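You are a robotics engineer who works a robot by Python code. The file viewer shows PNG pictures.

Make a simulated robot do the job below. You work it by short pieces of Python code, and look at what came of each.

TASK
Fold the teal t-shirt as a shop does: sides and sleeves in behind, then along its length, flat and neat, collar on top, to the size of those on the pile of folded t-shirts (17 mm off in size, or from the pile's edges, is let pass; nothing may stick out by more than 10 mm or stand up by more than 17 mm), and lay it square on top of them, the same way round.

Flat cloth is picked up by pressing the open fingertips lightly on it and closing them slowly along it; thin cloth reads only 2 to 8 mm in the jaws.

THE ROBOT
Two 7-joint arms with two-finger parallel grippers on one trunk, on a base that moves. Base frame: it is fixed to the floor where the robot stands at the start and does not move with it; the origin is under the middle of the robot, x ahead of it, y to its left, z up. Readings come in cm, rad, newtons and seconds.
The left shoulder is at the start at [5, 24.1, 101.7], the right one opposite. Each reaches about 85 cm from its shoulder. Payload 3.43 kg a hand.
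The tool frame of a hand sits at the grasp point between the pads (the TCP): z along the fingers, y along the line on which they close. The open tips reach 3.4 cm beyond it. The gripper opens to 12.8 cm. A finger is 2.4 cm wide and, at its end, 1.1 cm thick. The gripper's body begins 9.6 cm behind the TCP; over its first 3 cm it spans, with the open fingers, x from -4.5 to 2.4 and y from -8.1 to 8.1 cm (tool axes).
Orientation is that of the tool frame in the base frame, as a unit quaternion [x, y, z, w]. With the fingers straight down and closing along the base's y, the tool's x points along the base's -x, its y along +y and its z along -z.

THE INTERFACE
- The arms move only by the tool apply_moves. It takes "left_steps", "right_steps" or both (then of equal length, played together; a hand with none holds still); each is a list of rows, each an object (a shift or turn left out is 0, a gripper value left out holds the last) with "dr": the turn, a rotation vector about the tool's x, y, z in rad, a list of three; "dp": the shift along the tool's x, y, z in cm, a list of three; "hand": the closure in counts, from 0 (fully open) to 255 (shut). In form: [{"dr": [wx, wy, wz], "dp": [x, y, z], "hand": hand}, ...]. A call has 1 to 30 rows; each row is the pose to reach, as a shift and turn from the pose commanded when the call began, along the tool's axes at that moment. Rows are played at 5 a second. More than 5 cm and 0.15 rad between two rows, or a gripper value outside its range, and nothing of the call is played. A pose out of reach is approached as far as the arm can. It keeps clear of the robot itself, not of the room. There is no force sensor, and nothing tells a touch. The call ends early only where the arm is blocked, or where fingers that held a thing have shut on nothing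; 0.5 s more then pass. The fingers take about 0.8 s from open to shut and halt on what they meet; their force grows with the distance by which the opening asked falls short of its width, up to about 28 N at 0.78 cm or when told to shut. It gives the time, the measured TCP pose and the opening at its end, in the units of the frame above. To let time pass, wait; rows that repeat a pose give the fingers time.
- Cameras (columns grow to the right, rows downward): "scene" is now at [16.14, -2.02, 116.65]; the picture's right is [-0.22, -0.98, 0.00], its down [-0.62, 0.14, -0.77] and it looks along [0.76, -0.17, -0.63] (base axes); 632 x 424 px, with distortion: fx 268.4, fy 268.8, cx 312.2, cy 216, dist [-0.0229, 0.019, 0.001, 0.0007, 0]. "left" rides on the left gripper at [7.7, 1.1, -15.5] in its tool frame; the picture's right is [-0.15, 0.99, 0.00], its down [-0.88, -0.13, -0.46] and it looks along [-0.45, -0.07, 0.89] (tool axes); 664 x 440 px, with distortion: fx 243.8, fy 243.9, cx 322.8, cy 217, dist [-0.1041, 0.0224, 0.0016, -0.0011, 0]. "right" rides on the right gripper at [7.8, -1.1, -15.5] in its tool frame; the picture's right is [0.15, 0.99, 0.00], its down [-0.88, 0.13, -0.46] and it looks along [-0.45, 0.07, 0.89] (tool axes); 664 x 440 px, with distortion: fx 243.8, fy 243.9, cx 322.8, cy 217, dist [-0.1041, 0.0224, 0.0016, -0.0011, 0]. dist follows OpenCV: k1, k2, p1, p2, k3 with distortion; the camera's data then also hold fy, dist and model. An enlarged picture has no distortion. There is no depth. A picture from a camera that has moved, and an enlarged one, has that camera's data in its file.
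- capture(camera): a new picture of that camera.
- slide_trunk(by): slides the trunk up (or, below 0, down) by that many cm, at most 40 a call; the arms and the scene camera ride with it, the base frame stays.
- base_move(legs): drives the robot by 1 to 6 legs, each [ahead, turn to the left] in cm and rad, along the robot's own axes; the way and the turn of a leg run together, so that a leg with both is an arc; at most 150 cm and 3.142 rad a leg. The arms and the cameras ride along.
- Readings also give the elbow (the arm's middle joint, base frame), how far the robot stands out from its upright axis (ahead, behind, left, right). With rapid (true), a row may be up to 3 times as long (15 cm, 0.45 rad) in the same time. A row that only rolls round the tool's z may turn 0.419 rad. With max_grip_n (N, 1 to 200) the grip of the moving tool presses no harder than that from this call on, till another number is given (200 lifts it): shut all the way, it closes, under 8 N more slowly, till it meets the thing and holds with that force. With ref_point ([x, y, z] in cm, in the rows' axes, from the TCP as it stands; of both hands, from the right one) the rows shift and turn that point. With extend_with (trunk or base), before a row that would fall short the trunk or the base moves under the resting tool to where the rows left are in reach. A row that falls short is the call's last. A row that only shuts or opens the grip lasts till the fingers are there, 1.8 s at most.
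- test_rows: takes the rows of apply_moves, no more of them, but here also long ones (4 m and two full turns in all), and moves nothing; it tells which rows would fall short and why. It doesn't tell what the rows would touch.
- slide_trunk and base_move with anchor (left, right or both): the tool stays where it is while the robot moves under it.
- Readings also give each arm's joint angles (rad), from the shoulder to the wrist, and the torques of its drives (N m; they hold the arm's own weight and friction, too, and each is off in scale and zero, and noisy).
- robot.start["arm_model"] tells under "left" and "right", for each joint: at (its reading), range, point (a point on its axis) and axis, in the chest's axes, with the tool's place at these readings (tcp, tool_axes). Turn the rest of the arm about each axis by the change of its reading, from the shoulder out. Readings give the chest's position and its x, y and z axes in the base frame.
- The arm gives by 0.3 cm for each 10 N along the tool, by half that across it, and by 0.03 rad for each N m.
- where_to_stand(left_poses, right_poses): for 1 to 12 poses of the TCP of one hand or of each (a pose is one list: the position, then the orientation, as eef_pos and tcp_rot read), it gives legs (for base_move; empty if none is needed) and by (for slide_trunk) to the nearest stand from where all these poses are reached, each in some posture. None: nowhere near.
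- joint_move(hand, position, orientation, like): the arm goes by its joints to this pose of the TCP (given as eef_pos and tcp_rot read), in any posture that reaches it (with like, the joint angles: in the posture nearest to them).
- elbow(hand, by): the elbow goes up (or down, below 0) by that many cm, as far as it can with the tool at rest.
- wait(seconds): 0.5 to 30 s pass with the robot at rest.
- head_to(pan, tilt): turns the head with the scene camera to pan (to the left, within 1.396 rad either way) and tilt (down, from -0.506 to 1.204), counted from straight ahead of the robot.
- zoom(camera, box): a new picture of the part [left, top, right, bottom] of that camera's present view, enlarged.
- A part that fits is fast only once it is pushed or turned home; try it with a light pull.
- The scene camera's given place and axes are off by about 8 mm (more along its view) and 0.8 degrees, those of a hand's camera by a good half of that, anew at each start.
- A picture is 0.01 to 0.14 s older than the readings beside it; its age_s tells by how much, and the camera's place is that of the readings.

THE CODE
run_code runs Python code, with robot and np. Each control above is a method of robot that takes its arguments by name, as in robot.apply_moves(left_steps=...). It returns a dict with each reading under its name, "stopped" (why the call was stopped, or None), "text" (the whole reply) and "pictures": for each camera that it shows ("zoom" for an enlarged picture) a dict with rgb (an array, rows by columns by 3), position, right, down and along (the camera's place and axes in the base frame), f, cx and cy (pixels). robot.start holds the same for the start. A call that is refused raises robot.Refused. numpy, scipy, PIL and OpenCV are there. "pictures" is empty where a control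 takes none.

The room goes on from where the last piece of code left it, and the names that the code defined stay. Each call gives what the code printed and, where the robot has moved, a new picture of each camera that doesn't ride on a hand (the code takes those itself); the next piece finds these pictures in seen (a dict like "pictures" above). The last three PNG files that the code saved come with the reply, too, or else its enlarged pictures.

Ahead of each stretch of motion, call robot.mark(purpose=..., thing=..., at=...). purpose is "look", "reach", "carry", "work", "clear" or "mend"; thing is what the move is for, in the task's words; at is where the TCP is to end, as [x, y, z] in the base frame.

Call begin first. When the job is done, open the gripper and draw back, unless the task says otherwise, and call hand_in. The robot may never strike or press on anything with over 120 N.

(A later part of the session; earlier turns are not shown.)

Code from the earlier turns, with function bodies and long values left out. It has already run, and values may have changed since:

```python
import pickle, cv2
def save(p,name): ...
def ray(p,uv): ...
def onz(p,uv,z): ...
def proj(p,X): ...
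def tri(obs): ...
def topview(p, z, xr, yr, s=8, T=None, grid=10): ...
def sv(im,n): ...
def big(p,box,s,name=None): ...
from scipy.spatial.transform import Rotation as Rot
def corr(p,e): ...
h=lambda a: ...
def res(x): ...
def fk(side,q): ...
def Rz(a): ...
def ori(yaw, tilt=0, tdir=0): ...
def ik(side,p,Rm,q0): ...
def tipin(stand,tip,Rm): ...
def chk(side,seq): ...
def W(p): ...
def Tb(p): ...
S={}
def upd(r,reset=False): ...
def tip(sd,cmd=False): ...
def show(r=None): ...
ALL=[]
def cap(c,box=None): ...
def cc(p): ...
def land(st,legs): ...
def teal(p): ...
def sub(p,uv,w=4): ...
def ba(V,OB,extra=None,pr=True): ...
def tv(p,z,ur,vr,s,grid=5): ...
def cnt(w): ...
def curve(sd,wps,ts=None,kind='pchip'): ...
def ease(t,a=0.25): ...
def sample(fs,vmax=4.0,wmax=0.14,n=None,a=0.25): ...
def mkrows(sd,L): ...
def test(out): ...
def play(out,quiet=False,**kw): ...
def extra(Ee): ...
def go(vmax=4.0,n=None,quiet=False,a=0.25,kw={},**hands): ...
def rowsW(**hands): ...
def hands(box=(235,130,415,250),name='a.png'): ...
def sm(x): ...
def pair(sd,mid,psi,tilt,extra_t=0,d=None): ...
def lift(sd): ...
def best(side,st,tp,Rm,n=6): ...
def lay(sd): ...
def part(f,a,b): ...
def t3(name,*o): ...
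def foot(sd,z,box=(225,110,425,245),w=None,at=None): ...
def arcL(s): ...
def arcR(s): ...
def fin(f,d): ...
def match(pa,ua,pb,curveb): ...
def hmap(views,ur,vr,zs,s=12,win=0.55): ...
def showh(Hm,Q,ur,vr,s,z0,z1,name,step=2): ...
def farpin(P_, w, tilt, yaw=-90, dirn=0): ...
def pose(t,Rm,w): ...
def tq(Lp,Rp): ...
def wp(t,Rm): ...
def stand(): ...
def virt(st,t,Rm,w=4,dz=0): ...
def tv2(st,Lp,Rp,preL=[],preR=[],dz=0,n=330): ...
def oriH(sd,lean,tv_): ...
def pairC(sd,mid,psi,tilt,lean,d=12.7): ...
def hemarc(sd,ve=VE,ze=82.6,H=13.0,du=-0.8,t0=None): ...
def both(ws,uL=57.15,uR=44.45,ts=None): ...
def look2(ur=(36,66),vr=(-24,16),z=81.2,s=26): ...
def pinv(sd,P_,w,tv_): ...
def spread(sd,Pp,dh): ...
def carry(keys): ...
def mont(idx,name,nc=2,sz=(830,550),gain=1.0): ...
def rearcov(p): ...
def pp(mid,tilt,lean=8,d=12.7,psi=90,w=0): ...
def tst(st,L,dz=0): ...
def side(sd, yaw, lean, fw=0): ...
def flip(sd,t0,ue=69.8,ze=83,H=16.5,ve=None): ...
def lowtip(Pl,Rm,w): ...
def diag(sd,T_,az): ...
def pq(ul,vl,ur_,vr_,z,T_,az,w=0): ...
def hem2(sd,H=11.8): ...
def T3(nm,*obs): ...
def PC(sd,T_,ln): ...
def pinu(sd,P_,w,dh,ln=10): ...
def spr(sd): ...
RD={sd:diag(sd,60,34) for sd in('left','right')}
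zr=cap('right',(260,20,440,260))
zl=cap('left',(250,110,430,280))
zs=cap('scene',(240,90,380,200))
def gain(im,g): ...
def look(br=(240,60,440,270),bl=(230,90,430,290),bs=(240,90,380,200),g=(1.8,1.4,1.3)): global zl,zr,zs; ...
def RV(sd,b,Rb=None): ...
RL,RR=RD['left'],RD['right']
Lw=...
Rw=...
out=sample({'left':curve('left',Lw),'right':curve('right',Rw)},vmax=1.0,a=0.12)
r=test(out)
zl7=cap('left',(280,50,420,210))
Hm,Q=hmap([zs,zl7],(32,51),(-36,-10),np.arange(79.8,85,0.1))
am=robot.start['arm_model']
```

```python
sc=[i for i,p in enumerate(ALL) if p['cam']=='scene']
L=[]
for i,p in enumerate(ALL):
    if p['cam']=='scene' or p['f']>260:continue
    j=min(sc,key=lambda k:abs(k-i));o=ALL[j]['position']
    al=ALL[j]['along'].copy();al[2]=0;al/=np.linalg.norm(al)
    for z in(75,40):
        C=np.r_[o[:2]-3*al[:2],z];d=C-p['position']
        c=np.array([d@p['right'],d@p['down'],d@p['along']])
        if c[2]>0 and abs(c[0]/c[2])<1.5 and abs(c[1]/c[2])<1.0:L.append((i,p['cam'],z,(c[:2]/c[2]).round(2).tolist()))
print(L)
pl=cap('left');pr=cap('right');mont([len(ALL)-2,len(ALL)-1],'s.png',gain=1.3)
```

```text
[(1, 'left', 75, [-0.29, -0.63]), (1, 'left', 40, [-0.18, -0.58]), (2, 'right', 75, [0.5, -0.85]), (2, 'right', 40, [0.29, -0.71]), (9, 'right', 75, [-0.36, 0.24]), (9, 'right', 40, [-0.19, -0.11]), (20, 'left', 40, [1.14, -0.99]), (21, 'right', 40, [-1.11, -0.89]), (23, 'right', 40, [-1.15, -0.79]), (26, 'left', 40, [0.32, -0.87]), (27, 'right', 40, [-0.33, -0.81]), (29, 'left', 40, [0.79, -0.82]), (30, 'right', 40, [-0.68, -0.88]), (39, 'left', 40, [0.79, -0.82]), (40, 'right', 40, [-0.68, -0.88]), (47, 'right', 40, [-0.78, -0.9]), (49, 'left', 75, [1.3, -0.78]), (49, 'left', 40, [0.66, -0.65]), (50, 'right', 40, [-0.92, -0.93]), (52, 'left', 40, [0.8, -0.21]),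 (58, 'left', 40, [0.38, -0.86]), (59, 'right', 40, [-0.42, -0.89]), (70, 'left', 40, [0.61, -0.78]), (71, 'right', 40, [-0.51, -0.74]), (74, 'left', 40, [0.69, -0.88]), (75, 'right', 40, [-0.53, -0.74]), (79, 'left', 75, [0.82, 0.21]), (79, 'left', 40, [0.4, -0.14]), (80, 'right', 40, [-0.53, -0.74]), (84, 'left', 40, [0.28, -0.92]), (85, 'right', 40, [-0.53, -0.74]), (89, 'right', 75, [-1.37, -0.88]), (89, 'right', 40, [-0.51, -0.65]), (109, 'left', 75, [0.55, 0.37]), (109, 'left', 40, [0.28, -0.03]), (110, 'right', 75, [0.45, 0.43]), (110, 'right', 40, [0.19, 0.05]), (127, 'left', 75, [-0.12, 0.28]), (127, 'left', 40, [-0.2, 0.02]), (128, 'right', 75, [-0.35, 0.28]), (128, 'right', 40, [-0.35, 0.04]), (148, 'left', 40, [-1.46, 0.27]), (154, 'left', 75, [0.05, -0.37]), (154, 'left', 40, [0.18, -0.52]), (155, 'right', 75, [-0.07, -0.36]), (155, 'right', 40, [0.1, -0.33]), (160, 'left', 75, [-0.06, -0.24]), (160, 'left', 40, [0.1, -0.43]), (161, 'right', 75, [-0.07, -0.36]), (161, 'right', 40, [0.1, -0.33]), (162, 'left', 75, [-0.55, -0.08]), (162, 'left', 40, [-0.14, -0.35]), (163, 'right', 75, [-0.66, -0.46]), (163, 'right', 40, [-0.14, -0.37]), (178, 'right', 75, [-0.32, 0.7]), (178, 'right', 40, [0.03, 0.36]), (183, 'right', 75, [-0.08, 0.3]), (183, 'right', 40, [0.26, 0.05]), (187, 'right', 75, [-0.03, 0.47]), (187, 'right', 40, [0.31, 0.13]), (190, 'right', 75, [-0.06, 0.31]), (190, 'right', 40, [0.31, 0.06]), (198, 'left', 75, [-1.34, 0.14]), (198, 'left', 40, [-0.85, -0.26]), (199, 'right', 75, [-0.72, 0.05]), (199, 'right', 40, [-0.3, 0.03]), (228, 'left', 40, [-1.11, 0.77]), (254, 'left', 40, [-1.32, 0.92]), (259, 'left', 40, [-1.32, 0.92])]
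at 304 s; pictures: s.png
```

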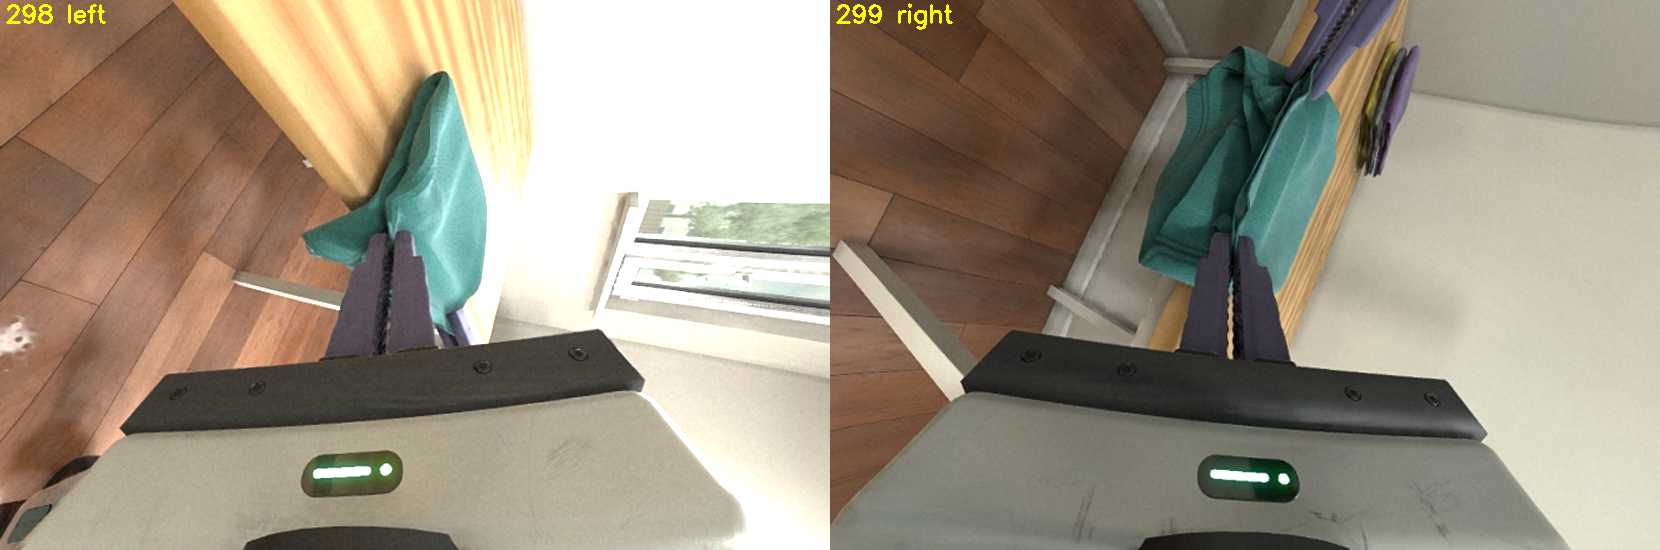

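```python
mont([1,2,127,128,154,155],'s.png',gain=1.3)
for i in(1,2,127,128,154,155):print(i,Tb(ALL[i]['position']).round(1))
for i in(0,129,153):print(i,Tb(ALL[i]['position']).round(1),Tb(ALL[i]['along']).round(2))
```

```text
1 [ 36.9 -19.8 133.7]
2 [ 28.2 -47.8 127.9]
127 [ 70.1  14.1 125.8]
128 [ 54.    6.2 126.9]
154 [ 37.9  -5.4 117.4]
155 [ 36.5 -23.4 120. ]
0 [ 26.  -30.3 125.7] [ 0.59 -0.5  -0.63]
129 [ 27.4 -16.  122.7] [ 0.46  0.2  -0.87]
153 [ 27.4 -16.  122.8] [ 0.46  0.2  -0.87]
at 304 s; pictures: s.png
```

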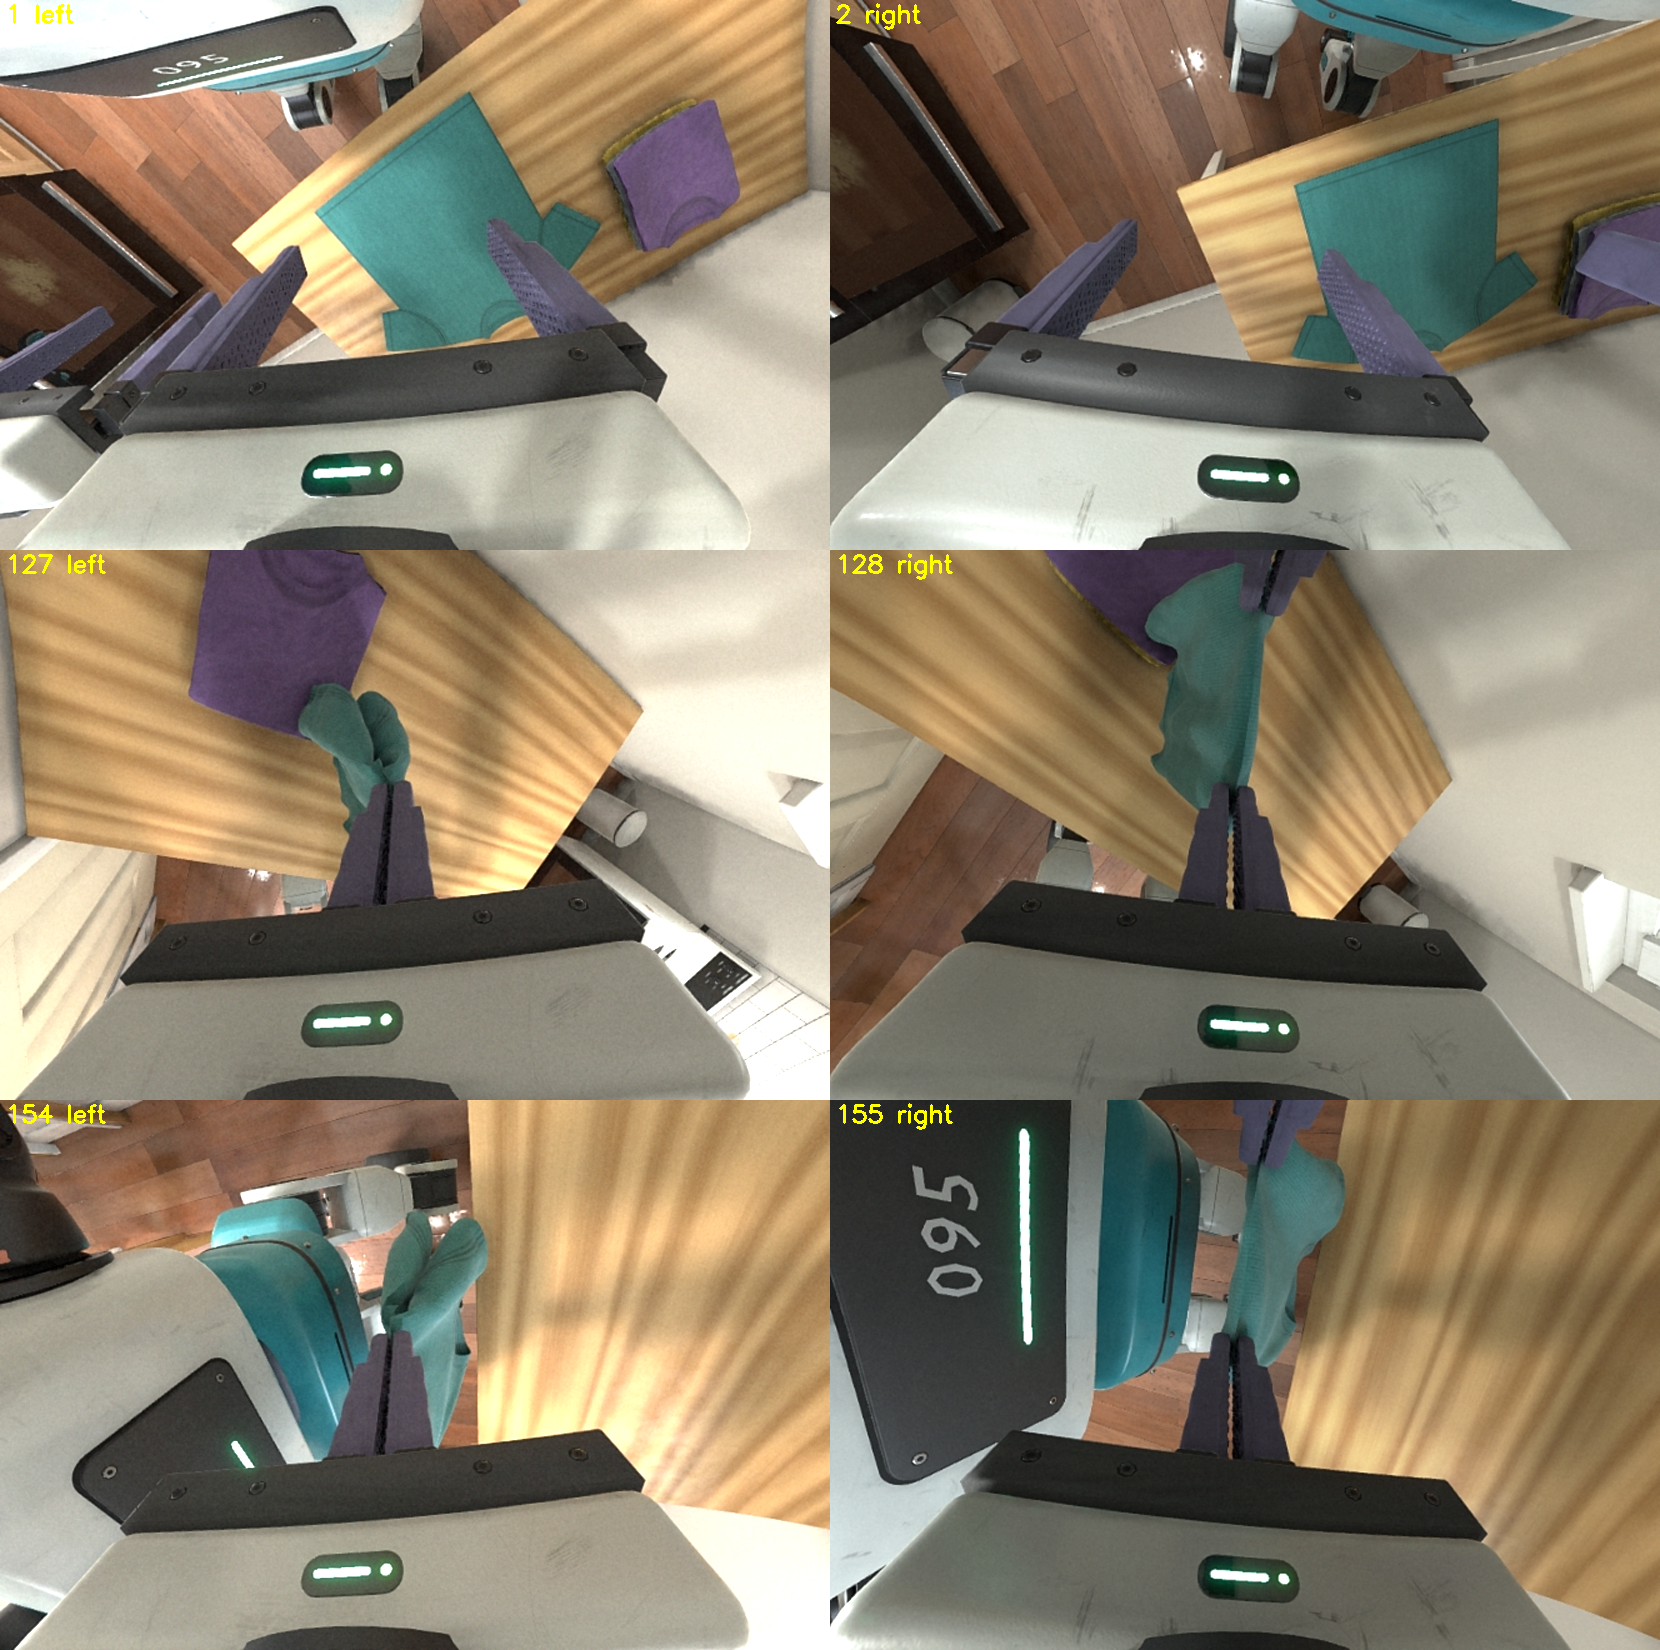

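```python
k=lambda x,y:(x*0.8,y*0.8)
P1=T3('LED left end',(ALL[154],k(236,343)),(ALL[155],k(193,31)))
P2=T3('teal screw left',(ALL[154],k(338,191)),(ALL[155],k(357,79)))
P3=T3('teal slot left end',(ALL[154],k(328,222)),(ALL[155],k(340,118)))
for i in range(150,166):
    if ALL[i]['cam']=='scene':print(i,Tb(ALL[i]['position']).round(1),Tb(ALL[i]['along']).round(2))
print('now',Tb(zs['position']).round(1),stand())
print('ray teal front',Tb(onz(cc(ALL[155]),k(364,150),P2[2])),Tb(onz(cc(ALL[155]),k(275,150),P1[2]-4)))
```

```text
LED left end [ 22.11 -18.36 108.9 ] [0.02, 0.02]
teal screw left [ 21.19 -15.3   90.84] [0.01, 0.01]
teal slot left end [ 19.31 -18.94  90.82] [0.4, 0.4]
150 [ 27.4 -16.  122.8] [ 0.46  0.2  -0.87]
153 [ 27.4 -16.  122.8] [ 0.46  0.2  -0.87]
156 [ 21.5 -23.1 122.7] [ 0.5  -0.   -0.87]
159 [ 21.5 -23.1 122.7] [ 0.5  -0.   -0.87]
164 [ 21.5 -23.1 122.7] [ 0.5  -0.   -0.87]
now [ -5.2 -23.  122.8] (np.float64(-19.26996210018679), np.float64(-23.077717839018764), np.float64(-0.2628769489543414))
ray teal front [[ 22.82 -21.84  90.84]] [[ 23.7 -23.1 104.9]]
at 304 s; pictures: none, as the robot has not moved
```

```python
AM=robot.start['arm_model']
def fk(sd,q):
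    m=AM[sd];Rm=np.eye(3);t=np.zeros(3);pts=[];axs=[]
    for a,p,ax,qi in zip(m['at'],m['point'],m['axis'],q):
        p=np.array(p);ax=np.array(ax)/np.linalg.norm(ax);pts.append(Rm@p+t);axs.append(Rm@ax)
        Q=Rot.from_rotvec(ax*(qi-a)).as_matrix();t=t+Rm@(p-Q@p);Rm=Rm@Q
    return Rm@np.array(m['tcp'])+t,Rm@np.array(m['tool_axes']).T,np.array(pts)
for sd in('left','right'):
    p,Rm,pts=fk(sd,S['r'][sd+'_joint angles']);u0,v0,h0=stand();Q=Rz(np.radians(h0));o=np.array([u0,v0,S['r']['chest position'][2]])
    print((Q@p+o).round(1),S[sd][0].round(1),Rot.from_matrix((Q@Rm).T@S[sd][1]).magnitude(),(Q@pts[3]+o).round(1))
from scipy.optimize import least_squares
def ikf(sd,st,cz,t,Rt,q0,ez=None):
    Q=Rz(np.radians(st[2]));o=np.array([st[0],st[1],cz]);rg=np.array(AM[sd]['range']);pt=np.array(t,float)-3.4*Rt[:,2]
    def res(q):
        p,Rm,pts=fk(sd,q);e=list(Q@p+o-pt)+list(20*Rot.from_matrix((Q@Rm).T@Rt).as_rotvec())+list(0.05*(q-q0))
        if ez is not None:e.append(0.03*(pts[3][2]+cz-ez))
        return np.array(e)
    s=least_squares(res,np.clip(q0,rg[:,0]+1e-3,rg[:,1]-1e-3),bounds=(rg[:,0],rg[:,1]));p,Rm,pts=fk(sd,s.x)
    return s.x,np.linalg.norm(s.fun[:6]),Q@pts[3]+o,np.linalg.norm(pts[5]-pts[1])
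for sd,ln in(('left',0),('left',8),('right',50),('right',42)):
    print(sd,ln);q=np.array(S['r'][sd+'_joint angles']);v=-17.2 if sd=='left' else -29.6;v2=20.2 if sd=='left' else 7.6
    for st,cz,t,T_ in[(stand(),110.9,(30,v,79),68),(stand(),110.9,(31,v,77),75),(stand(),110.9,(37,v,78.4),75),(stand(),110.9,(32,v,80.2),75),(stand(),110.9,(35,v,88),55),(stand(),110.9,(39,v,95),30),(stand(),110.9,(40,v,101),12),
                       ((3.3,-12.2,6),112,(50,v2-20,101),5),((3.3,-12.2,6),112,(57,v2,97.5),-6),((16.3,-11,5),112,(70,v2,97),-6),((16.3,-11,5),112,(76.7,v2,89.5),0),((16.3,-11,5),112,(85,v2,88.5),22)]:
        q,e,el,D=ikf(sd,st,cz,t,PC(sd,T_,ln),q);print('  ',t,T_,q.round(2),round(e,2),el.round(0),round(D,1))
```

```text
[ 29.6 -15.2  83.4] [ 29.6 -15.1  83.3] 0.0031212152146558236 [-4.3 20.1 88.4]
[ 30.2 -32.   83.3] [ 30.2 -31.9  83.3] 0.0008403001622733872 [ -8.9 -59.4  82.8]
left 0
   (30, -17.2, 79) 68 [-0.51 -0.4  -0.2   2.07 -2.86  0.33  0.88] 5.31 [-26. -11.  85.] 34.5
   (31, -17.2, 77) 75 [-0.48 -0.4  -0.2   1.92 -2.86  0.11  0.86] 3.36 [-25. -11.  85.] 38.2
   (37, -17.2, 78.4) 75 [-0.26 -0.4  -0.12  1.82 -2.86  0.2   0.89] 4.1 [-20. -11.  83.] 40.6
   (32, -17.2, 80.2) 75 [-0.45 -0.4  -0.2   1.99 -2.86  0.2   0.86] 4.16 [-25. -11.  85.] 36.5
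   (35, -17.2, 88) 55 [ 1.14  0.45 -1.39  2.11 -2.86  1.7   3.  ] 0.48 [12. 13. 99.] 33.6
   (39, -17.2, 95) 30 [ 1.35  0.29 -1.05  1.65 -2.28  1.83  2.65] 0.0 [ 16.   8. 105.] 44.3
   (40, -17.2, 101) 12 [ 1.58  0.09 -0.95  1.08 -2.07  1.98  2.39] 0.0 [ 17.   2. 112.] 54.4
   (50, 0.1999999999999993, 101) 5 [ 1.61  0.32 -1.11  1.55 -1.63  2.01  2.67] 0.0 [ 35.  24. 114.] 46.4
   (57, 20.2, 97.5) -6 [ 1.64  0.49 -1.23  0.95 -1.7   2.01  1.93] 0.0 [ 32.  28. 115.] 56.0
   (70, 20.2, 97) -6 [ 1.63  0.51 -1.23  1.01 -1.69  2.    1.98] 0.0 [ 46.  29. 114.] 55.3
   (76.7, 20.2, 89.5) 0 [ 1.54  0.39 -1.28  0.76 -1.79  1.74  1.83] 0.0 [ 48.  26. 112.] 58.1
   (85, 20.2, 88.5) 22 [ 1.46  0.48 -1.26  0.95 -1.94  1.36  1.92] 0.0 [ 46.  28. 109.] 56.1
left 8
   (30, -17.2, 79) 68 [-0.47 -0.4  -0.16  2.13 -2.86  0.51  0.92] 3.18 [-25. -11.  85.] 33.1
   (31, -17.2, 77) 75 [-0.46 -0.4  -0.18  1.99 -2.86  0.29  0.88] 1.27 [-25. -11.  85.] 36.5
   (37, -17.2, 78.4) 75 [-0.24 -0.4  -0.1   1.88 -2.86  0.37  0.92] 1.93 [-19. -11.  83.] 39.2
   (32, -17.2, 80.2) 75 [-0.42 -0.4  -0.18  2.06 -2.86  0.38  0.89] 2.07 [-24. -11.  84.] 34.9
   (35, -17.2, 88) 55 [ 1.12  0.58 -1.39  2.18 -2.86  1.5   3.  ] 0.0 [ 10.  16. 100.] 31.8
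   (39, -17.2, 95) 30 [ 1.35  0.41 -1.06  1.71 -2.16  1.67  2.64] 0.0 [ 15.  12. 106.] 43.0
   (40, -17.2, 101) 12 [ 1.57  0.2  -0.96  1.16 -1.92  1.88  2.41] 0.0 [ 17.   5. 112.] 53.2
   (50, 0.1999999999999993, 101) 5 [ 1.49  0.36 -0.94  1.59 -1.66  2.01  2.64] 0.0 [ 34.  25. 111.] 45.5
   (57, 20.2, 97.5) -6 [ 1.6   0.51 -1.12  0.91 -1.67  2.01  1.89] 0.0 [ 32.  29. 114.] 56.6
   (70, 20.2, 97) -6 [ 1.58  0.54 -1.11  0.97 -1.66  2.    1.94] 0.0 [ 45.  30. 113.] 55.9
   (76.7, 20.2, 89.5) 0 [ 1.51  0.41 -1.17  0.71 -1.76  1.74  1.76] 0.0 [ 47.  27. 111.] 58.6
   (85, 20.2, 88.5) 22 [ 1.41  0.5  -1.13  0.89 -1.87  1.35  1.78] 0.0 [ 46.  29. 108.] 56.8
right 50
   (30, -29.6, 79) 68 [-0.09  0.35 -0.16  1.93 -1.82  0.77 -2.27] 0.0 [-15. -57.  82.] 38.1
   (31, -29.6, 77) 75 [-0.1   0.27 -0.14  1.8  -1.66  0.75 -2.63] 0.0 [-15. -55.  81.] 41.1
   (37, -29.6, 78.4) 75 [ 0.1   0.25 -0.16  1.64 -1.67  0.78 -2.58] 0.0 [ -9. -55.  81.] 44.6
   (32, -29.6, 80.2) 75 [-0.05  0.29 -0.14  1.86 -1.74  0.76 -2.48] 0.0 [-14. -56.  81.] 39.7
   (35, -29.6, 88) 55 [ 0.28  0.33 -0.15  1.95 -2.02  1.15 -1.69] 0.0 [ -4. -57.  83.] 37.6
   (39, -29.6, 95) 30 [ 0.78  0.3  -0.21  1.63 -1.94  1.55 -1.25] 0.0 [  8. -56.  91.] 44.8
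   (40, -29.6, 101) 12 [ 1.1   0.24 -0.24  1.28 -1.86  1.79 -1.05] 0.0 [ 13. -54.  99.] 51.4
   (50, -12.4, 101) 5 [ 0.81  0.28 -0.16  1.92 -1.8   1.89 -0.52] 0.0 [ 35. -41.  93.] 38.3
   (57, 7.6, 97.5) -6 [ 1.08 -0.12 -0.43  1.17 -2.04  1.6  -0.63] 0.0 [ 38. -28.  99.] 53.1
   (70, 7.6, 97) -6 [ 1.07 -0.12 -0.43  1.17 -2.03  1.6  -0.64] 0.0 [ 51. -28.  99.] 53.0
   (76.7, 7.6, 89.5) 0 [ 1.11 -0.14 -0.44  0.8  -2.05  1.39 -1.  ] 0.0 [ 51. -27. 100.] 57.7
   (85, 7.6, 88.5) 22 [ 1.18 -0.17 -0.45  0.58 -2.08  1.08 -1.41] 0.0 [ 52. -26. 102.] 59.6
right 42
   (30, -29.6, 79) 68 [-0.02  0.64 -0.49  2.03 -2.29  0.39 -1.63] 0.0 [-13. -65.  85.] 35.5
   (31, -29.6, 77) 75 [ 0.06  0.71 -0.67  1.9  -2.26  0.11 -1.7 ] 0.0 [-11. -66.  87.] 38.7
   (37, -29.6, 78.4) 75 [ 0.32  0.71 -0.81  1.75 -2.15  0.1  -1.68] 0.0 [ -6. -66.  88.] 42.1
   (32, -29.6, 80.2) 75 [ 0.07  0.69 -0.6   1.97 -2.31  0.22 -1.63] 0.0 [-11. -66.  86.] 37.1
   (35, -29.6, 88) 55 [ 0.43  0.69 -0.54  2.06 -2.19  0.83 -1.21] 0.0 [ -3. -66.  89.] 34.9
   (39, -29.6, 95) 30 [ 0.93  0.53 -0.56  1.69 -1.86  1.36 -1.03] 0.0 [  8. -62.  96.] 43.4
   (40, -29.6, 101) 12 [ 1.24  0.38 -0.57  1.29 -1.7   1.66 -0.94] 0.0 [ 14. -58. 103.] 51.1
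   (50, -12.4, 101) 5 [ 1.03  0.53 -0.51  1.89 -1.63  1.69 -0.41] 0.0 [ 36. -48. 100.] 38.9
   (57, 7.6, 97.5) -6 [ 1.28 -0.03 -0.75  1.05 -1.81  1.52 -0.55] 0.0 [ 40. -30. 104.] 54.7
   (70, 7.6, 97) -6 [ 1.26 -0.03 -0.75  1.07 -1.8   1.52 -0.56] 0.0 [ 53. -30. 104.] 54.6
   (76.7, 7.6, 89.5) 0 [ 1.26 -0.1  -0.78  0.71 -1.84  1.34 -0.91] 0.0 [ 53. -28. 104.] 58.6
   (85, 7.6, 88.5) 22 [ 1.27 -0.12 -0.82  0.6  -1.94  1.03 -1.19] 0.0 [ 52. -27. 104.] 59.4
at 304 s; pictures: none, as the robot has not moved
```

```python
LN={'left':6,'right':48}
def GP(sd,T_):return PC(sd,T_,LN[sd])
st=stand();Q=Rz(np.radians(st[2]));o=np.array([st[0],st[1],110.85])
q=np.array(S['r']['left_joint angles'])
tA=lowtip((25.5,-13.5,78.5),RD['left'],11)[0]
qA,e,el,D=ikf('left',st,110.85,tA,RD['left'],q);print('A',qA.round(2),e,el)
tB=lowtip((27.0,-16.5,72.5),GP('left',75),12.8)[0]
for q0 in([0.0,0.3,-0.4,2.1,0.4,-0.6,-1.5],[0.2,0.7,-0.7,2.2,0.3,-1.0,-1.0]):
    qB,e,el,D=ikf('left',st,110.85,tB,GP('left',75),np.array(q0));print('B',qB.round(2),e,el,D)
    for s in np.linspace(0,1,9):
        p,Rm,pts=fk('left',qA+(qB-qA)*s);Rm=Q@Rm;t=Q@p+o+3.4*Rm[:,2];print('   ',t.round(1),(t+6.4*Rm[:,1]).round(1),(t-6.4*Rm[:,1]).round(1),(Q@pts[3]+o).round(0))
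    q=qB
    for st2,cz,t,T_ in[(stand(),110.9,(37,-17.2,78.4),75),(stand(),110.9,(32,-17.2,80.2),75),(stand(),110.9,(35,-17.2,88),55),(stand(),110.9,(39,-17.2,95),30),(stand(),110.9,(40,-17.2,101),12),
                       ((3.3,-12.2,6),112,(50,0,101),5),((3.3,-12.2,6),112,(57,20.2,97.5),-6),((16.3,-11,5),112,(76.7,20.2,89.5),0)]:
        q,e,el,D=ikf('left',st2,cz,t,GP('left',T_),q);print('  ',t,T_,q.round(2),round(e,2),el.round(0),round(D,1))
```

```text
A [ 0.25  0.83 -0.72  2.37 -2.84  0.92  2.15] 3.8400330942281485e-05 [-7.12 22.86 89.92]
B [-0.54 -0.39 -0.3   2.1  -0.31 -0.33 -1.72] 0.0003753840879902011 [-27.25 -11.24  85.49] 33.71583523814064
    [ 27.8 -15.   83.3] [ 30.4 -16.8  88.8] [ 25.1 -13.2  77.7] [-7. 23. 90.]
    [ 22.5 -24.1  84.5] [ 24.2 -26.   90.3] [ 20.8 -22.2  78.6] [-9. 19. 86.]
    [ 19.2 -29.9  89.8] [ 19.7 -30.7  96.1] [ 18.7 -29.   83.4] [-11.  15.  84.]
    [ 19.1 -31.3  96.3] [ 18.4 -30.6 102.6] [ 19.7 -32.   90. ] [-14.  11.  82.]
    [ 21.9 -28.8 100.8] [ 20.3 -27.1 106.8] [ 23.6 -30.5  94.9] [-17.   7.  80.]
    [ 26.2 -23.9 101. ] [ 24.1 -22.2 106.8] [ 28.3 -25.5  95.2] [-20.   2.  80.]
    [ 29.7 -18.8  96.1] [ 28.1 -17.7 102.2] [ 31.3 -19.9  90. ] [-23.  -2.  81.]
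    [ 30.7 -15.9  87.8] [ 30.6 -15.4  94.2] [ 30.8 -16.4  81.4] [-25.  -7.  83.]
    [ 28.7 -16.5  78.7] [ 30.3 -16.5  84.9] [ 27.  -16.5  72.5] [-27. -11.  85.]
   (37, -17.2, 78.4) 75 [-0.23 -0.4  -0.21  1.89 -0.34 -0.41 -1.64] 0.0 [-19. -11.  83.] 39.1
   (32, -17.2, 80.2) 75 [-0.41 -0.4  -0.3   2.06 -0.38 -0.42 -1.66] 0.0 [-24. -12.  84.] 34.8
   (35, -17.2, 88) 55 [ 0.12 -0.4  -0.36  2.17 -0.44 -1.41 -1.53] 0.0 [ -9. -12.  83.] 32.1
   (39, -17.2, 95) 30 [ 0.82 -0.4  -0.14  1.72 -0.27 -2.01 -1.44] 1.05 [  8. -11.  93.] 42.9
   (40, -17.2, 101) 12 [ 1.61 -0.4   0.41  0.56 -0.4  -2.01 -1.38] 4.32 [ 15. -10. 114.] 59.8
   (50, 0, 101) 5 [ 2.24 -0.4   2.57  0.9  -2.25 -1.78 -1.84] 9.51 [ 31.   4. 129.] 56.7
   (57, 20.2, 97.5) -6 [ 2.13 -0.22  2.42  0.92 -2.39 -1.58 -2.07] 0.0 [ 33.  10. 127.] 56.4
   (76.7, 20.2, 89.5) 0 [ 1.92 -0.15  2.45  0.72 -2.33 -1.41 -1.99] 0.0 [ 49.  13. 121.] 58.5
B [-0.06  0.36 -0.88  2.1  -0.9  -0.97 -0.44] 0.0004698314040883628 [-14.67  10.45  81.26] 33.715872597086104
    [ 27.8 -15.   83.3] [ 30.4 -16.8  88.8] [ 25.1 -13.2  77.7] [-7. 23. 90.]
    [ 23.3 -22.8  84.6] [ 25.1 -24.6  90.5] [ 21.5 -21.1  78.7] [-8. 22. 88.]
    [ 20.2 -27.9  88.7] [ 21.  -28.7  95. ] [ 19.3 -27.1  82.4] [-8. 20. 87.]
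    [ 19.3 -29.8  93.7] [ 19.4 -29.3 100.1] [ 19.2 -30.4  87.3] [-9. 19. 86.]
    [ 21.1 -28.8  97.5] [ 20.5 -27.2 103.7] [ 21.6 -30.5  91.3] [-10.  17.  85.]
    [ 24.5 -25.8  98.3] [ 23.5 -23.7 104.2] [ 25.5 -27.9  92.3] [-11.  16.  84.]
    [ 28.1 -22.   95. ] [ 27.1 -20.1 101.1] [ 29.1 -23.8  89. ] [-12.  14.  83.]
    [ 30.  -18.6  88. ] [ 29.9 -17.5  94.4] [ 30.1 -19.6  81.7] [-13.  12.  82.]
    [ 28.7 -16.5  78.7] [ 30.3 -16.5  84.9] [ 27.  -16.5  72.5] [-15.  10.  81.]
   (37, -17.2, 78.4) 75 [ 0.15  0.28 -0.82  1.89 -0.74 -0.9  -0.47] 0.0 [-8.  8. 81.] 39.1
   (32, -17.2, 80.2) 75 [ 0.04  0.32 -0.86  2.06 -0.79 -0.99 -0.5 ] 0.0 [-11.   9.  81.] 34.8
   (35, -17.2, 88) 55 [ 0.43  0.14 -0.68  2.17 -0.15 -1.6  -0.92] 0.0 [ 0.  4. 83.] 32.1
   (39, -17.2, 95) 30 [ 1.03  0.07 -0.57  1.7   0.46 -2.01 -0.85] 0.0 [13.  2. 96.] 43.2
   (40, -17.2, 101) 12 [ 1.49  0.1  -0.77  1.14  0.99 -2.01 -0.79] 0.0 [ 17.   3. 110.] 53.5
   (50, 0, 101) 5 [ 1.52  0.35 -0.98  1.58  1.49 -2.01 -0.49] 0.0 [ 34.  24. 112.] 45.8
   (57, 20.2, 97.5) -6 [ 1.61  0.51 -1.15  0.92  1.46 -2.01 -1.24] 0.0 [ 32.  29. 114.] 56.4
   (76.7, 20.2, 89.5) 0 [ 1.52  0.41 -1.19  0.72  1.37 -1.74 -1.37] 0.0 [ 47.  27. 111.] 58.5
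at 304 s; pictures: none, as the robot has not moved
```

```python
for ln in(12,16,20,24):
    for T_ in(58,64,70,76):
        Rm=PC('left',T_,ln)
        Lw=[lowtip((28.5,-14.5,78.5),RD['left'],7),lowtip((28.5,-15.5,73),Rm,12.8),lowtip((35,-17.2,72.3),Rm,12.8),lowtip((32.5,-17.2,75.5),Rm,10),lowtip((32.1,-17.2,79.9),Rm,4),((32.2,-17.2,80.3),Rm,0),((35,-17.2,88),PC('left',50,ln),0)]
        o_=sample({'left':curve('left',Lw)},n=28,a=0)
        r=robot.test_rows(left_steps=mkrows('left',o_['left']));print(ln,T_,r['text'][:150].replace('\n',' '))
```

```text
12 58 left hand would fall short: row 6, 7, 8, 9, 10, 11, 12, 13, 14, 15, 16, 17, 18, 19, 20, 21, 22, 23, 24, 25, 26, 27, 28 (row 6: joint 5 at its end (1 i
12 64 left hand would fall short: row 6, 7, 8, 9, 10, 11, 12, 13, 14, 15, 16, 17, 18, 19, 20, 21, 22, 23, 24, 25, 26, 27, 28 (row 6: joint 5 at its end (1 i
12 70 left hand would fall short: row 6, 7, 8, 9, 10, 11, 12, 13, 14, 15, 16, 17, 18, 19, 20, 21, 22, 23, 24, 25, 26, 27, 28 (row 6: the arm would meet the 
12 76 left hand would fall short: row 6, 7, 8, 9, 10, 11, 12, 13, 14, 15, 16, 17, 18, 19, 20, 21, 22, 23, 24, 25, 26, 27, 28 (row 6: the arm would meet the 
16 58 left hand would fall short: row 6, 7, 8, 9, 10, 11, 12, 13, 14, 15, 16, 17, 18, 19, 20, 21, 22, 23, 24, 25, 26, 27, 28 (row 6: joint 5 at its end (1 i
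16 64 left hand would fall short: row 6, 7, 8, 9, 10, 11, 12, 13, 14, 15, 16, 17, 18, 19, 20, 21, 22, 23, 24, 25, 26, 27, 28 (row 6: the arm would meet the 
16 70 left hand would fall short: row 6, 7, 8, 9, 10, 11, 12, 13, 14, 15, 16, 17, 18, 19, 20, 21, 22, 23, 24, 25, 26, 27, 28 (row 6: the arm would meet the 
16 76 left hand would fall short: row 7, 8, 9, 10, 11, 12, 13, 14, 15, 16, 17, 18, 19, 20, 21, 22, 23, 24, 25, 26, 27, 28 (row 7: the arm would meet the rob
20 58 left hand would fall short: row 7, 8, 9, 10, 11, 12, 13, 14, 15, 16, 17, 18, 19, 20, 21, 22, 23, 24, 25, 26, 27, 28 (row 7: the arm would meet the rob
20 64 left hand would fall short: row 7, 8, 9, 10, 11, 12, 13, 14, 15, 16, 17, 18, 19, 20, 21, 22, 23, 24, 25, 26, 27, 28 (row 7: the arm would meet the rob
20 70 left hand would fall short: row 7, 8, 9, 10, 11, 12, 13, 14, 15, 16, 17, 18, 19, 20, 21, 22, 23, 24, 25, 26, 27, 28 (row 7: the arm would meet the rob
20 76 left hand would fall short: row 8, 9, 10, 11, 12, 13, 14, 15, 16, 17, 18, 19, 20, 21, 22, 23, 24, 25, 26, 27, 28 (row 8: the arm would meet the robot'
24 58 left hand would fall short: row 9, 10, 11, 12, 13, 14, 15, 16, 17, 18, 19, 20, 21, 22, 23, 24, 25, 26, 27, 28 (row 9: the arm would meet the robot's b
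24 64 left hand would fall short: row 13, 14, 15, 16, 17, 18, 19, 20, 21, 22, 23, 24, 25, 26, 27, 28 (row 13: the arm would meet the robot's body; short by 
24 70 left hand would fall short: row 15, 16, 17, 18, 19, 20, 21, 22, 23, 24, 25, 26, 27, 28 (row 15: the arm would meet the robot's body; short by 0.6 cm a
24 76 left hand would fall short: row 25, 26, 27, 28 (row 25: the arm would meet the robot's body; short by 0.8 cm and 0.087 rad; another posture of the arm
at 304 s; pictures: scene
```

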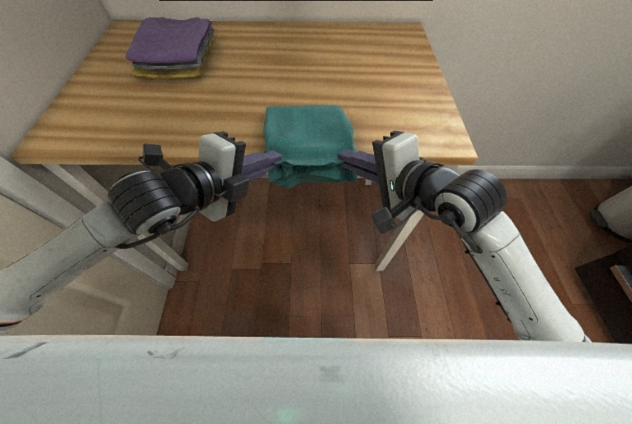

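```python
q=np.array(S['r']['left_joint angles']);cz=110.85
Lw=[lowtip((31.6,-16.6,80.8),RD['left'],3),lowtip((30.4,-15.8,79.7),RD['left'],5),lowtip((27.5,-13.5,78.0),PC('left',68,28),8),((27,-11.5,81.5),PC('left',86,24),10)]
f=curve('left',Lw)
for s in np.linspace(0,1,17):
    t,Rm,w=f(s);q,e,el,D=ikf('left',st,cz,t,Rm,q)
print(q.round(2),e,el);qA=q
r=robot.test_rows(left_steps=mkrows('left',sample({'left':f},n=14)['left']));print(r['text'][:300])
tB=lowtip((27.5,-15.5,73.0),GP('left',75),12.8)[0]
qB,e,el,D=ikf('left',st,cz,tB,GP('left',75),np.array([0.0,0.45,-0.85,2.1,-0.9,-1.0,-0.4]));print('B',qB.round(2),e,el,D)
for s in np.linspace(0,1,9):
    p,Rm,pts=fk('left',qA+(qB-qA)*s);Rm=Q@Rm;t=Q@p+o+3.4*Rm[:,2];print('   ',t.round(1),(t+6.4*Rm[:,1]).round(1),(t-6.4*Rm[:,1]).round(1),(Q@pts[3]+o).round(0))
```

```text
[-0.46  0.35 -0.26  2.16 -2.86  0.11  1.5 ] 4.2546615959440004e-05 [-25.34  11.08  83.67]
every row is in reach
B [-0.02  0.41 -0.9   2.13 -0.86 -1.   -0.41] 1.34366521723132e-05 [-13.31  12.06  81.83] 33.17459063905557
    [ 27.  -11.5  81.5] [ 27.4 -11.5  87.9] [ 26.6 -11.5  75.1] [-25.  11.  84.]
    [ 26.9 -14.5  86.4] [ 26.5 -13.9  92.8] [ 27.4 -15.1  80.1] [-24.  11.  83.]
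    [ 27.  -15.5  90.5] [ 25.9 -14.4  96.7] [ 28.2 -16.7  84.3] [-22.  11.  83.]
    [ 27.5 -15.3  93.2] [ 25.9 -13.7  99.2] [ 29.1 -16.8  87.2] [-21.  11.  82.]
    [ 28.4 -14.4  93.9] [ 26.7 -12.7  99.8] [ 30.1 -16.   87.9] [-19.  12.  82.]
    [ 29.5 -13.6  92.6] [ 28.1 -11.9  98.6] [ 30.9 -15.2  86.5] [-18.  12.  82.]
    [ 30.3 -13.4  89.4] [ 29.6 -12.   95.6] [ 31.1 -14.7  83.2] [-16.  12.  82.]
    [ 30.4 -14.1  84.8] [ 30.8 -13.2  91.1] [ 30.1 -14.9  78.4] [-15.  12.  82.]
    [ 29.2 -15.5  79.2] [ 30.8 -15.5  85.4] [ 27.5 -15.5  73. ] [-13.  12.  82.]
at 304 s; pictures: scene
```

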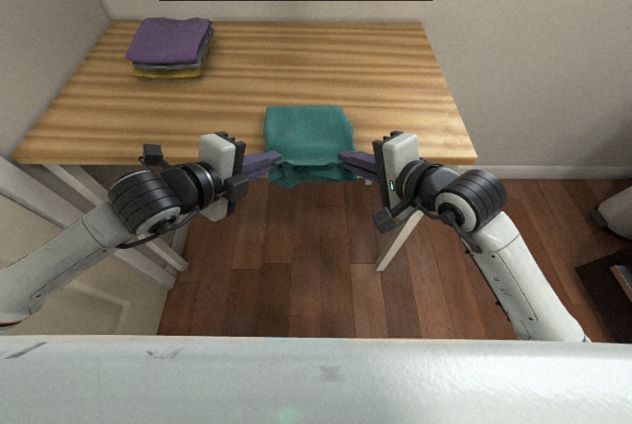

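```python
Lw=[lowtip((31.7,-16.6,80.8),RD['left'],3),lowtip((30.4,-15.8,79.7),RD['left'],5),lowtip((27.2,-13.5,78.0),PC('left',68,28),8),((26,-11.5,81.0),PC('left',85,25),10)]
Rw=[lowtip((32.3,-30.4,80.9),RD['right'],3),lowtip((31.0,-31.3,80.0),RD['right'],5),lowtip((28.6,-34.0,78.0),PC('right',66,38),8),lowtip((28.5,-36.5,73.8),GP('right',75),12.8)]
ts=[0.25,0.42,0.66,1.0]
out=sample({'left':curve('left',Lw,ts),'right':curve('right',Rw,ts)},vmax=1.6,wmax=0.1,a=0.12)
r=test(out)
if 'every row' in r['text']:
    robot.mark(purpose='clear',thing='hem of the teal t-shirt',at=list(W((24,-24,81))))
    play(out);look(br=(200,20,460,290),bl=(190,60,450,300),bs=(240,90,390,200),g=(1.5,1.4,1.3))
```

```text
TEST 15 rows: every row is in reach
t 307.4 stopped None stand [-19.27 -23.08] -0.3 chest z 110.77 out [52.0, 28.0, 41.0, 52.0]
  left tip [ 25.95 -11.58  80.96] cmd [ 26.  -11.5  81. ] w 9.86 elb [-25.98  11.75  84.1 ] q [-0.48  0.37 -0.27  2.18 -2.88  0.11  1.53] tq [ 0.72  2.08  1.58  6.85  0.06 -1.26  0.02]
  right tip [ 30.15 -36.56  79.95] cmd [ 30.16 -36.5   79.98] w 12.8 elb [-14.88 -68.14  87.9 ] q [-0.1   0.77 -0.31  1.89 -1.18  0.43 -2.7 ] tq [ 5.22  3.77  4.77  4.86  0.5  -0.17  0.  ]
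pics 300 301 302
at 307 s; pictures: scene, r.png, l.png, s.png
```

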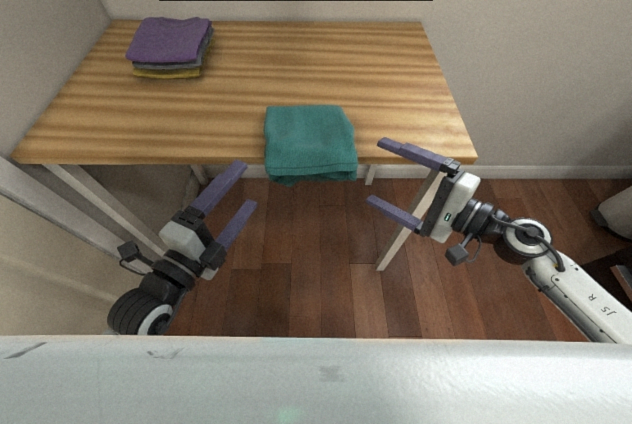

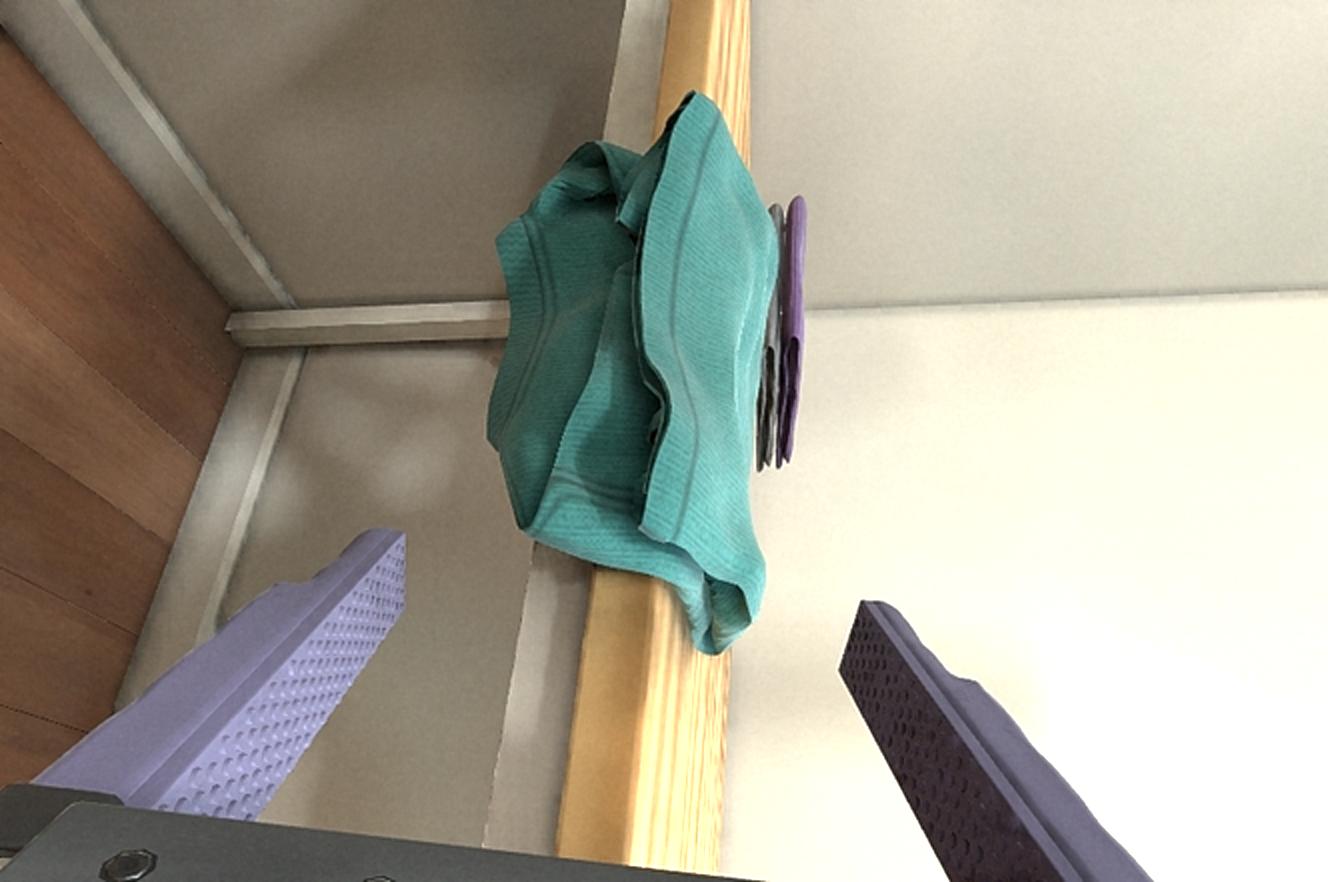

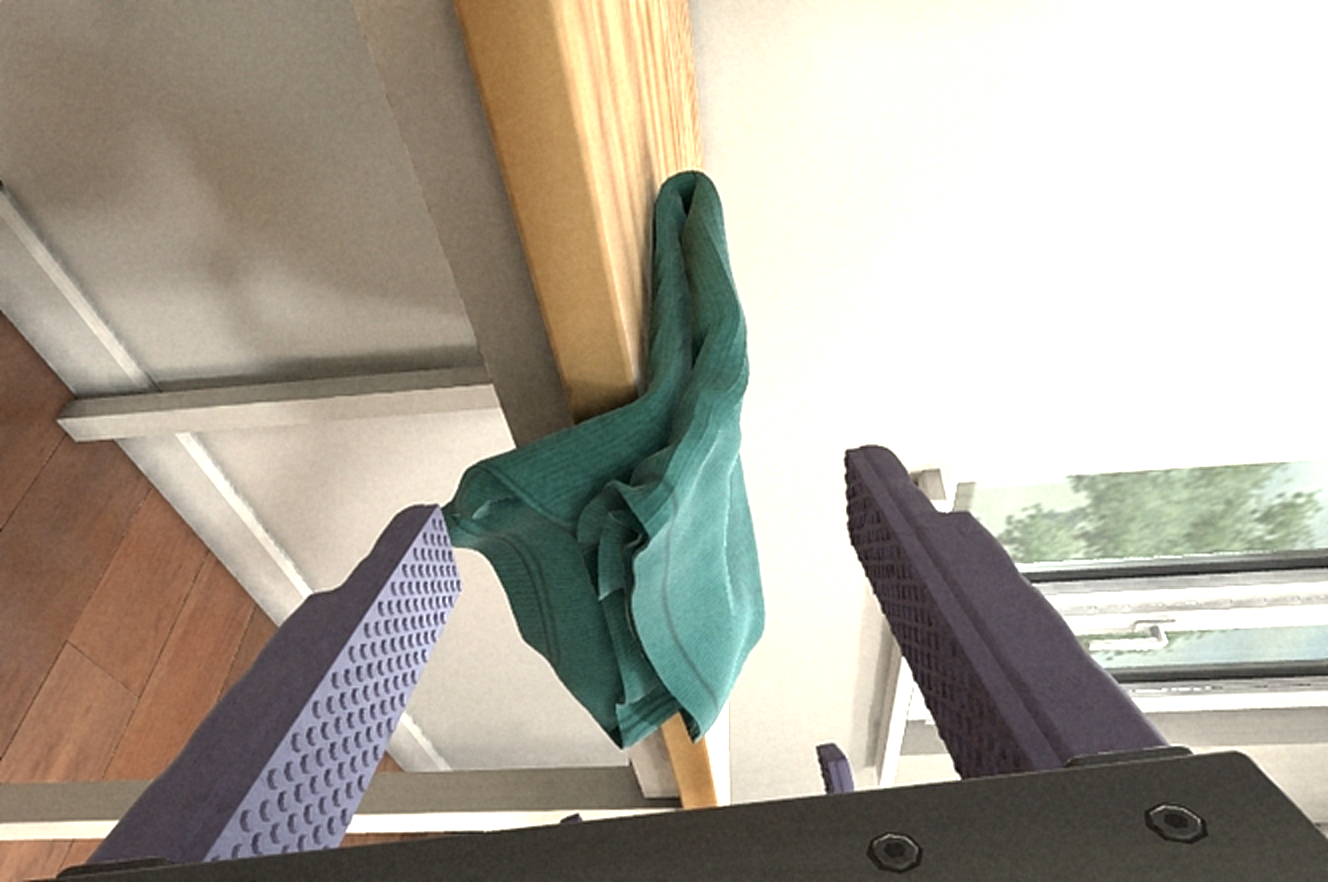

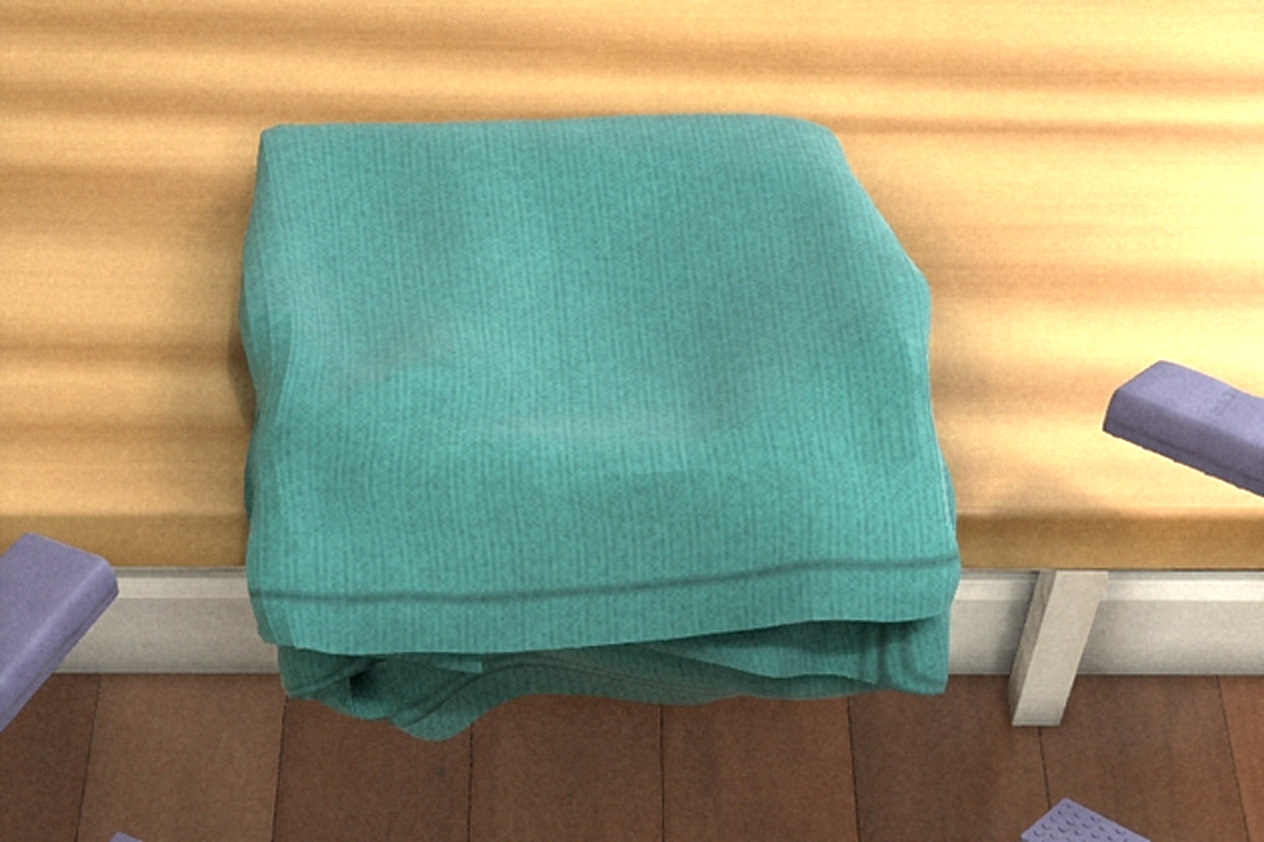

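```python
def along_v(p,uv,vs):
    r_=Tb(ray(cc(p),h(uv))[0]);o_=Tb(cc(p)['position']);return [(o_+r_*(v-o_[1])/r_[1]).round(1).tolist() for v in vs]
print(Tb(zl['position']).round(1),Tb(zr['position']).round(1))
for nm,p,uv,vs in(('L peak',zl,(746,345),(-14.5,-15.5,-17)),('L crest top',zl,(712,180),(-13.5,-14.5)),('L far peak',zl,(764,620),(-28,-30,-32)),('R peak',zr,(765,580),(-32.5,-31.5)),('R crest',zr,(712,655),(-30.5,-31.5)),('R inner',zr,(750,620),(-32.5,)),('R left peak',zr,(775,225),(-15.5,-17))):
    print(nm,along_v(p,uv,vs))
T3('hemR',(zr,h((640,527))),(zl,h((696,742))),(zs,h((948,615))))
T3('hemL',(zr,h((695,92))),(zl,h((612,483))),(zs,h((260,632))))
T3('shR',(zr,h((526,530))),(zl,h((623,748))),(zs,h((942,690))))
T3('shL',(zr,h((598,142))),(zl,h((472,468))),(zs,h((289,697))))
T3('collarL',(zr,h((497,240))),(zl,h((443,520))))
T3('flapL',(zr,h((618,218))),(zl,h((600,598))),(zs,h((481,668))))
T3('collarR',(zr,h((487,435))),(zl,h((523,636))))
sv(gain(np.hstack([tv(zs,81.0,(24,54),(-38,-6),26,2),tv(zs,82.2,(24,54),(-38,-6),26,2)]),1.3),'s.png')
z8=cap('right',(300,130,400,240));sv(gain(cv2.resize(z8['rgb'],None,fx=2,fy=2,interpolation=cv2.INTER_CUBIC),1.6),'r.png')
z9=cap('left',(280,100,380,240));sv(gain(cv2.resize(z9['rgb'],None,fx=2,fy=2,interpolation=cv2.INTER_CUBIC),1.8),'l.png')
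```

```text
[12.2  3.4 83.4] [ 12.1 -45.6  83.6]
L peak [[36.7, -14.5, 83.5], [38.0, -15.5, 83.5], [40.0, -17.0, 83.5]]
L crest top [[46.4, -13.5, 82.4], [48.4, -14.5, 82.3]]
L far peak [[34.4, -28.0, 83.6], [35.8, -30.0, 83.6], [37.2, -32.0, 83.6]]
R peak [[36.5, -32.5, 83.6], [38.4, -31.5, 83.6]]
R crest [[49.2, -30.5, 80.9], [46.7, -31.5, 81.1]]
R inner [[40.1, -32.5, 83.1]]
R left peak [[35.1, -15.5, 83.5], [34.0, -17.0, 83.5]]
hemR [ 30.98 -33.32  79.75] [0.28, 0.27, 0.39]
hemL [ 30.05 -14.4   79.73] [0.52, 0.43, 0.28]
shR [ 30.98 -33.61  76.16] [0.17, 0.17, 0.2]
shL [ 31.35 -14.49  75.3 ] [0.79, 0.63, 0.32]
collarL [ 32.84 -18.36  71.93] [0.08, 0.08]
flapL [ 30.46 -20.47  77.7 ] [0.11, 0.05, 0.15]
collarR [ 33.92 -27.63  72.54] [0.13, 0.13]
at 307 s; pictures: s.png, r.png, l.png
```

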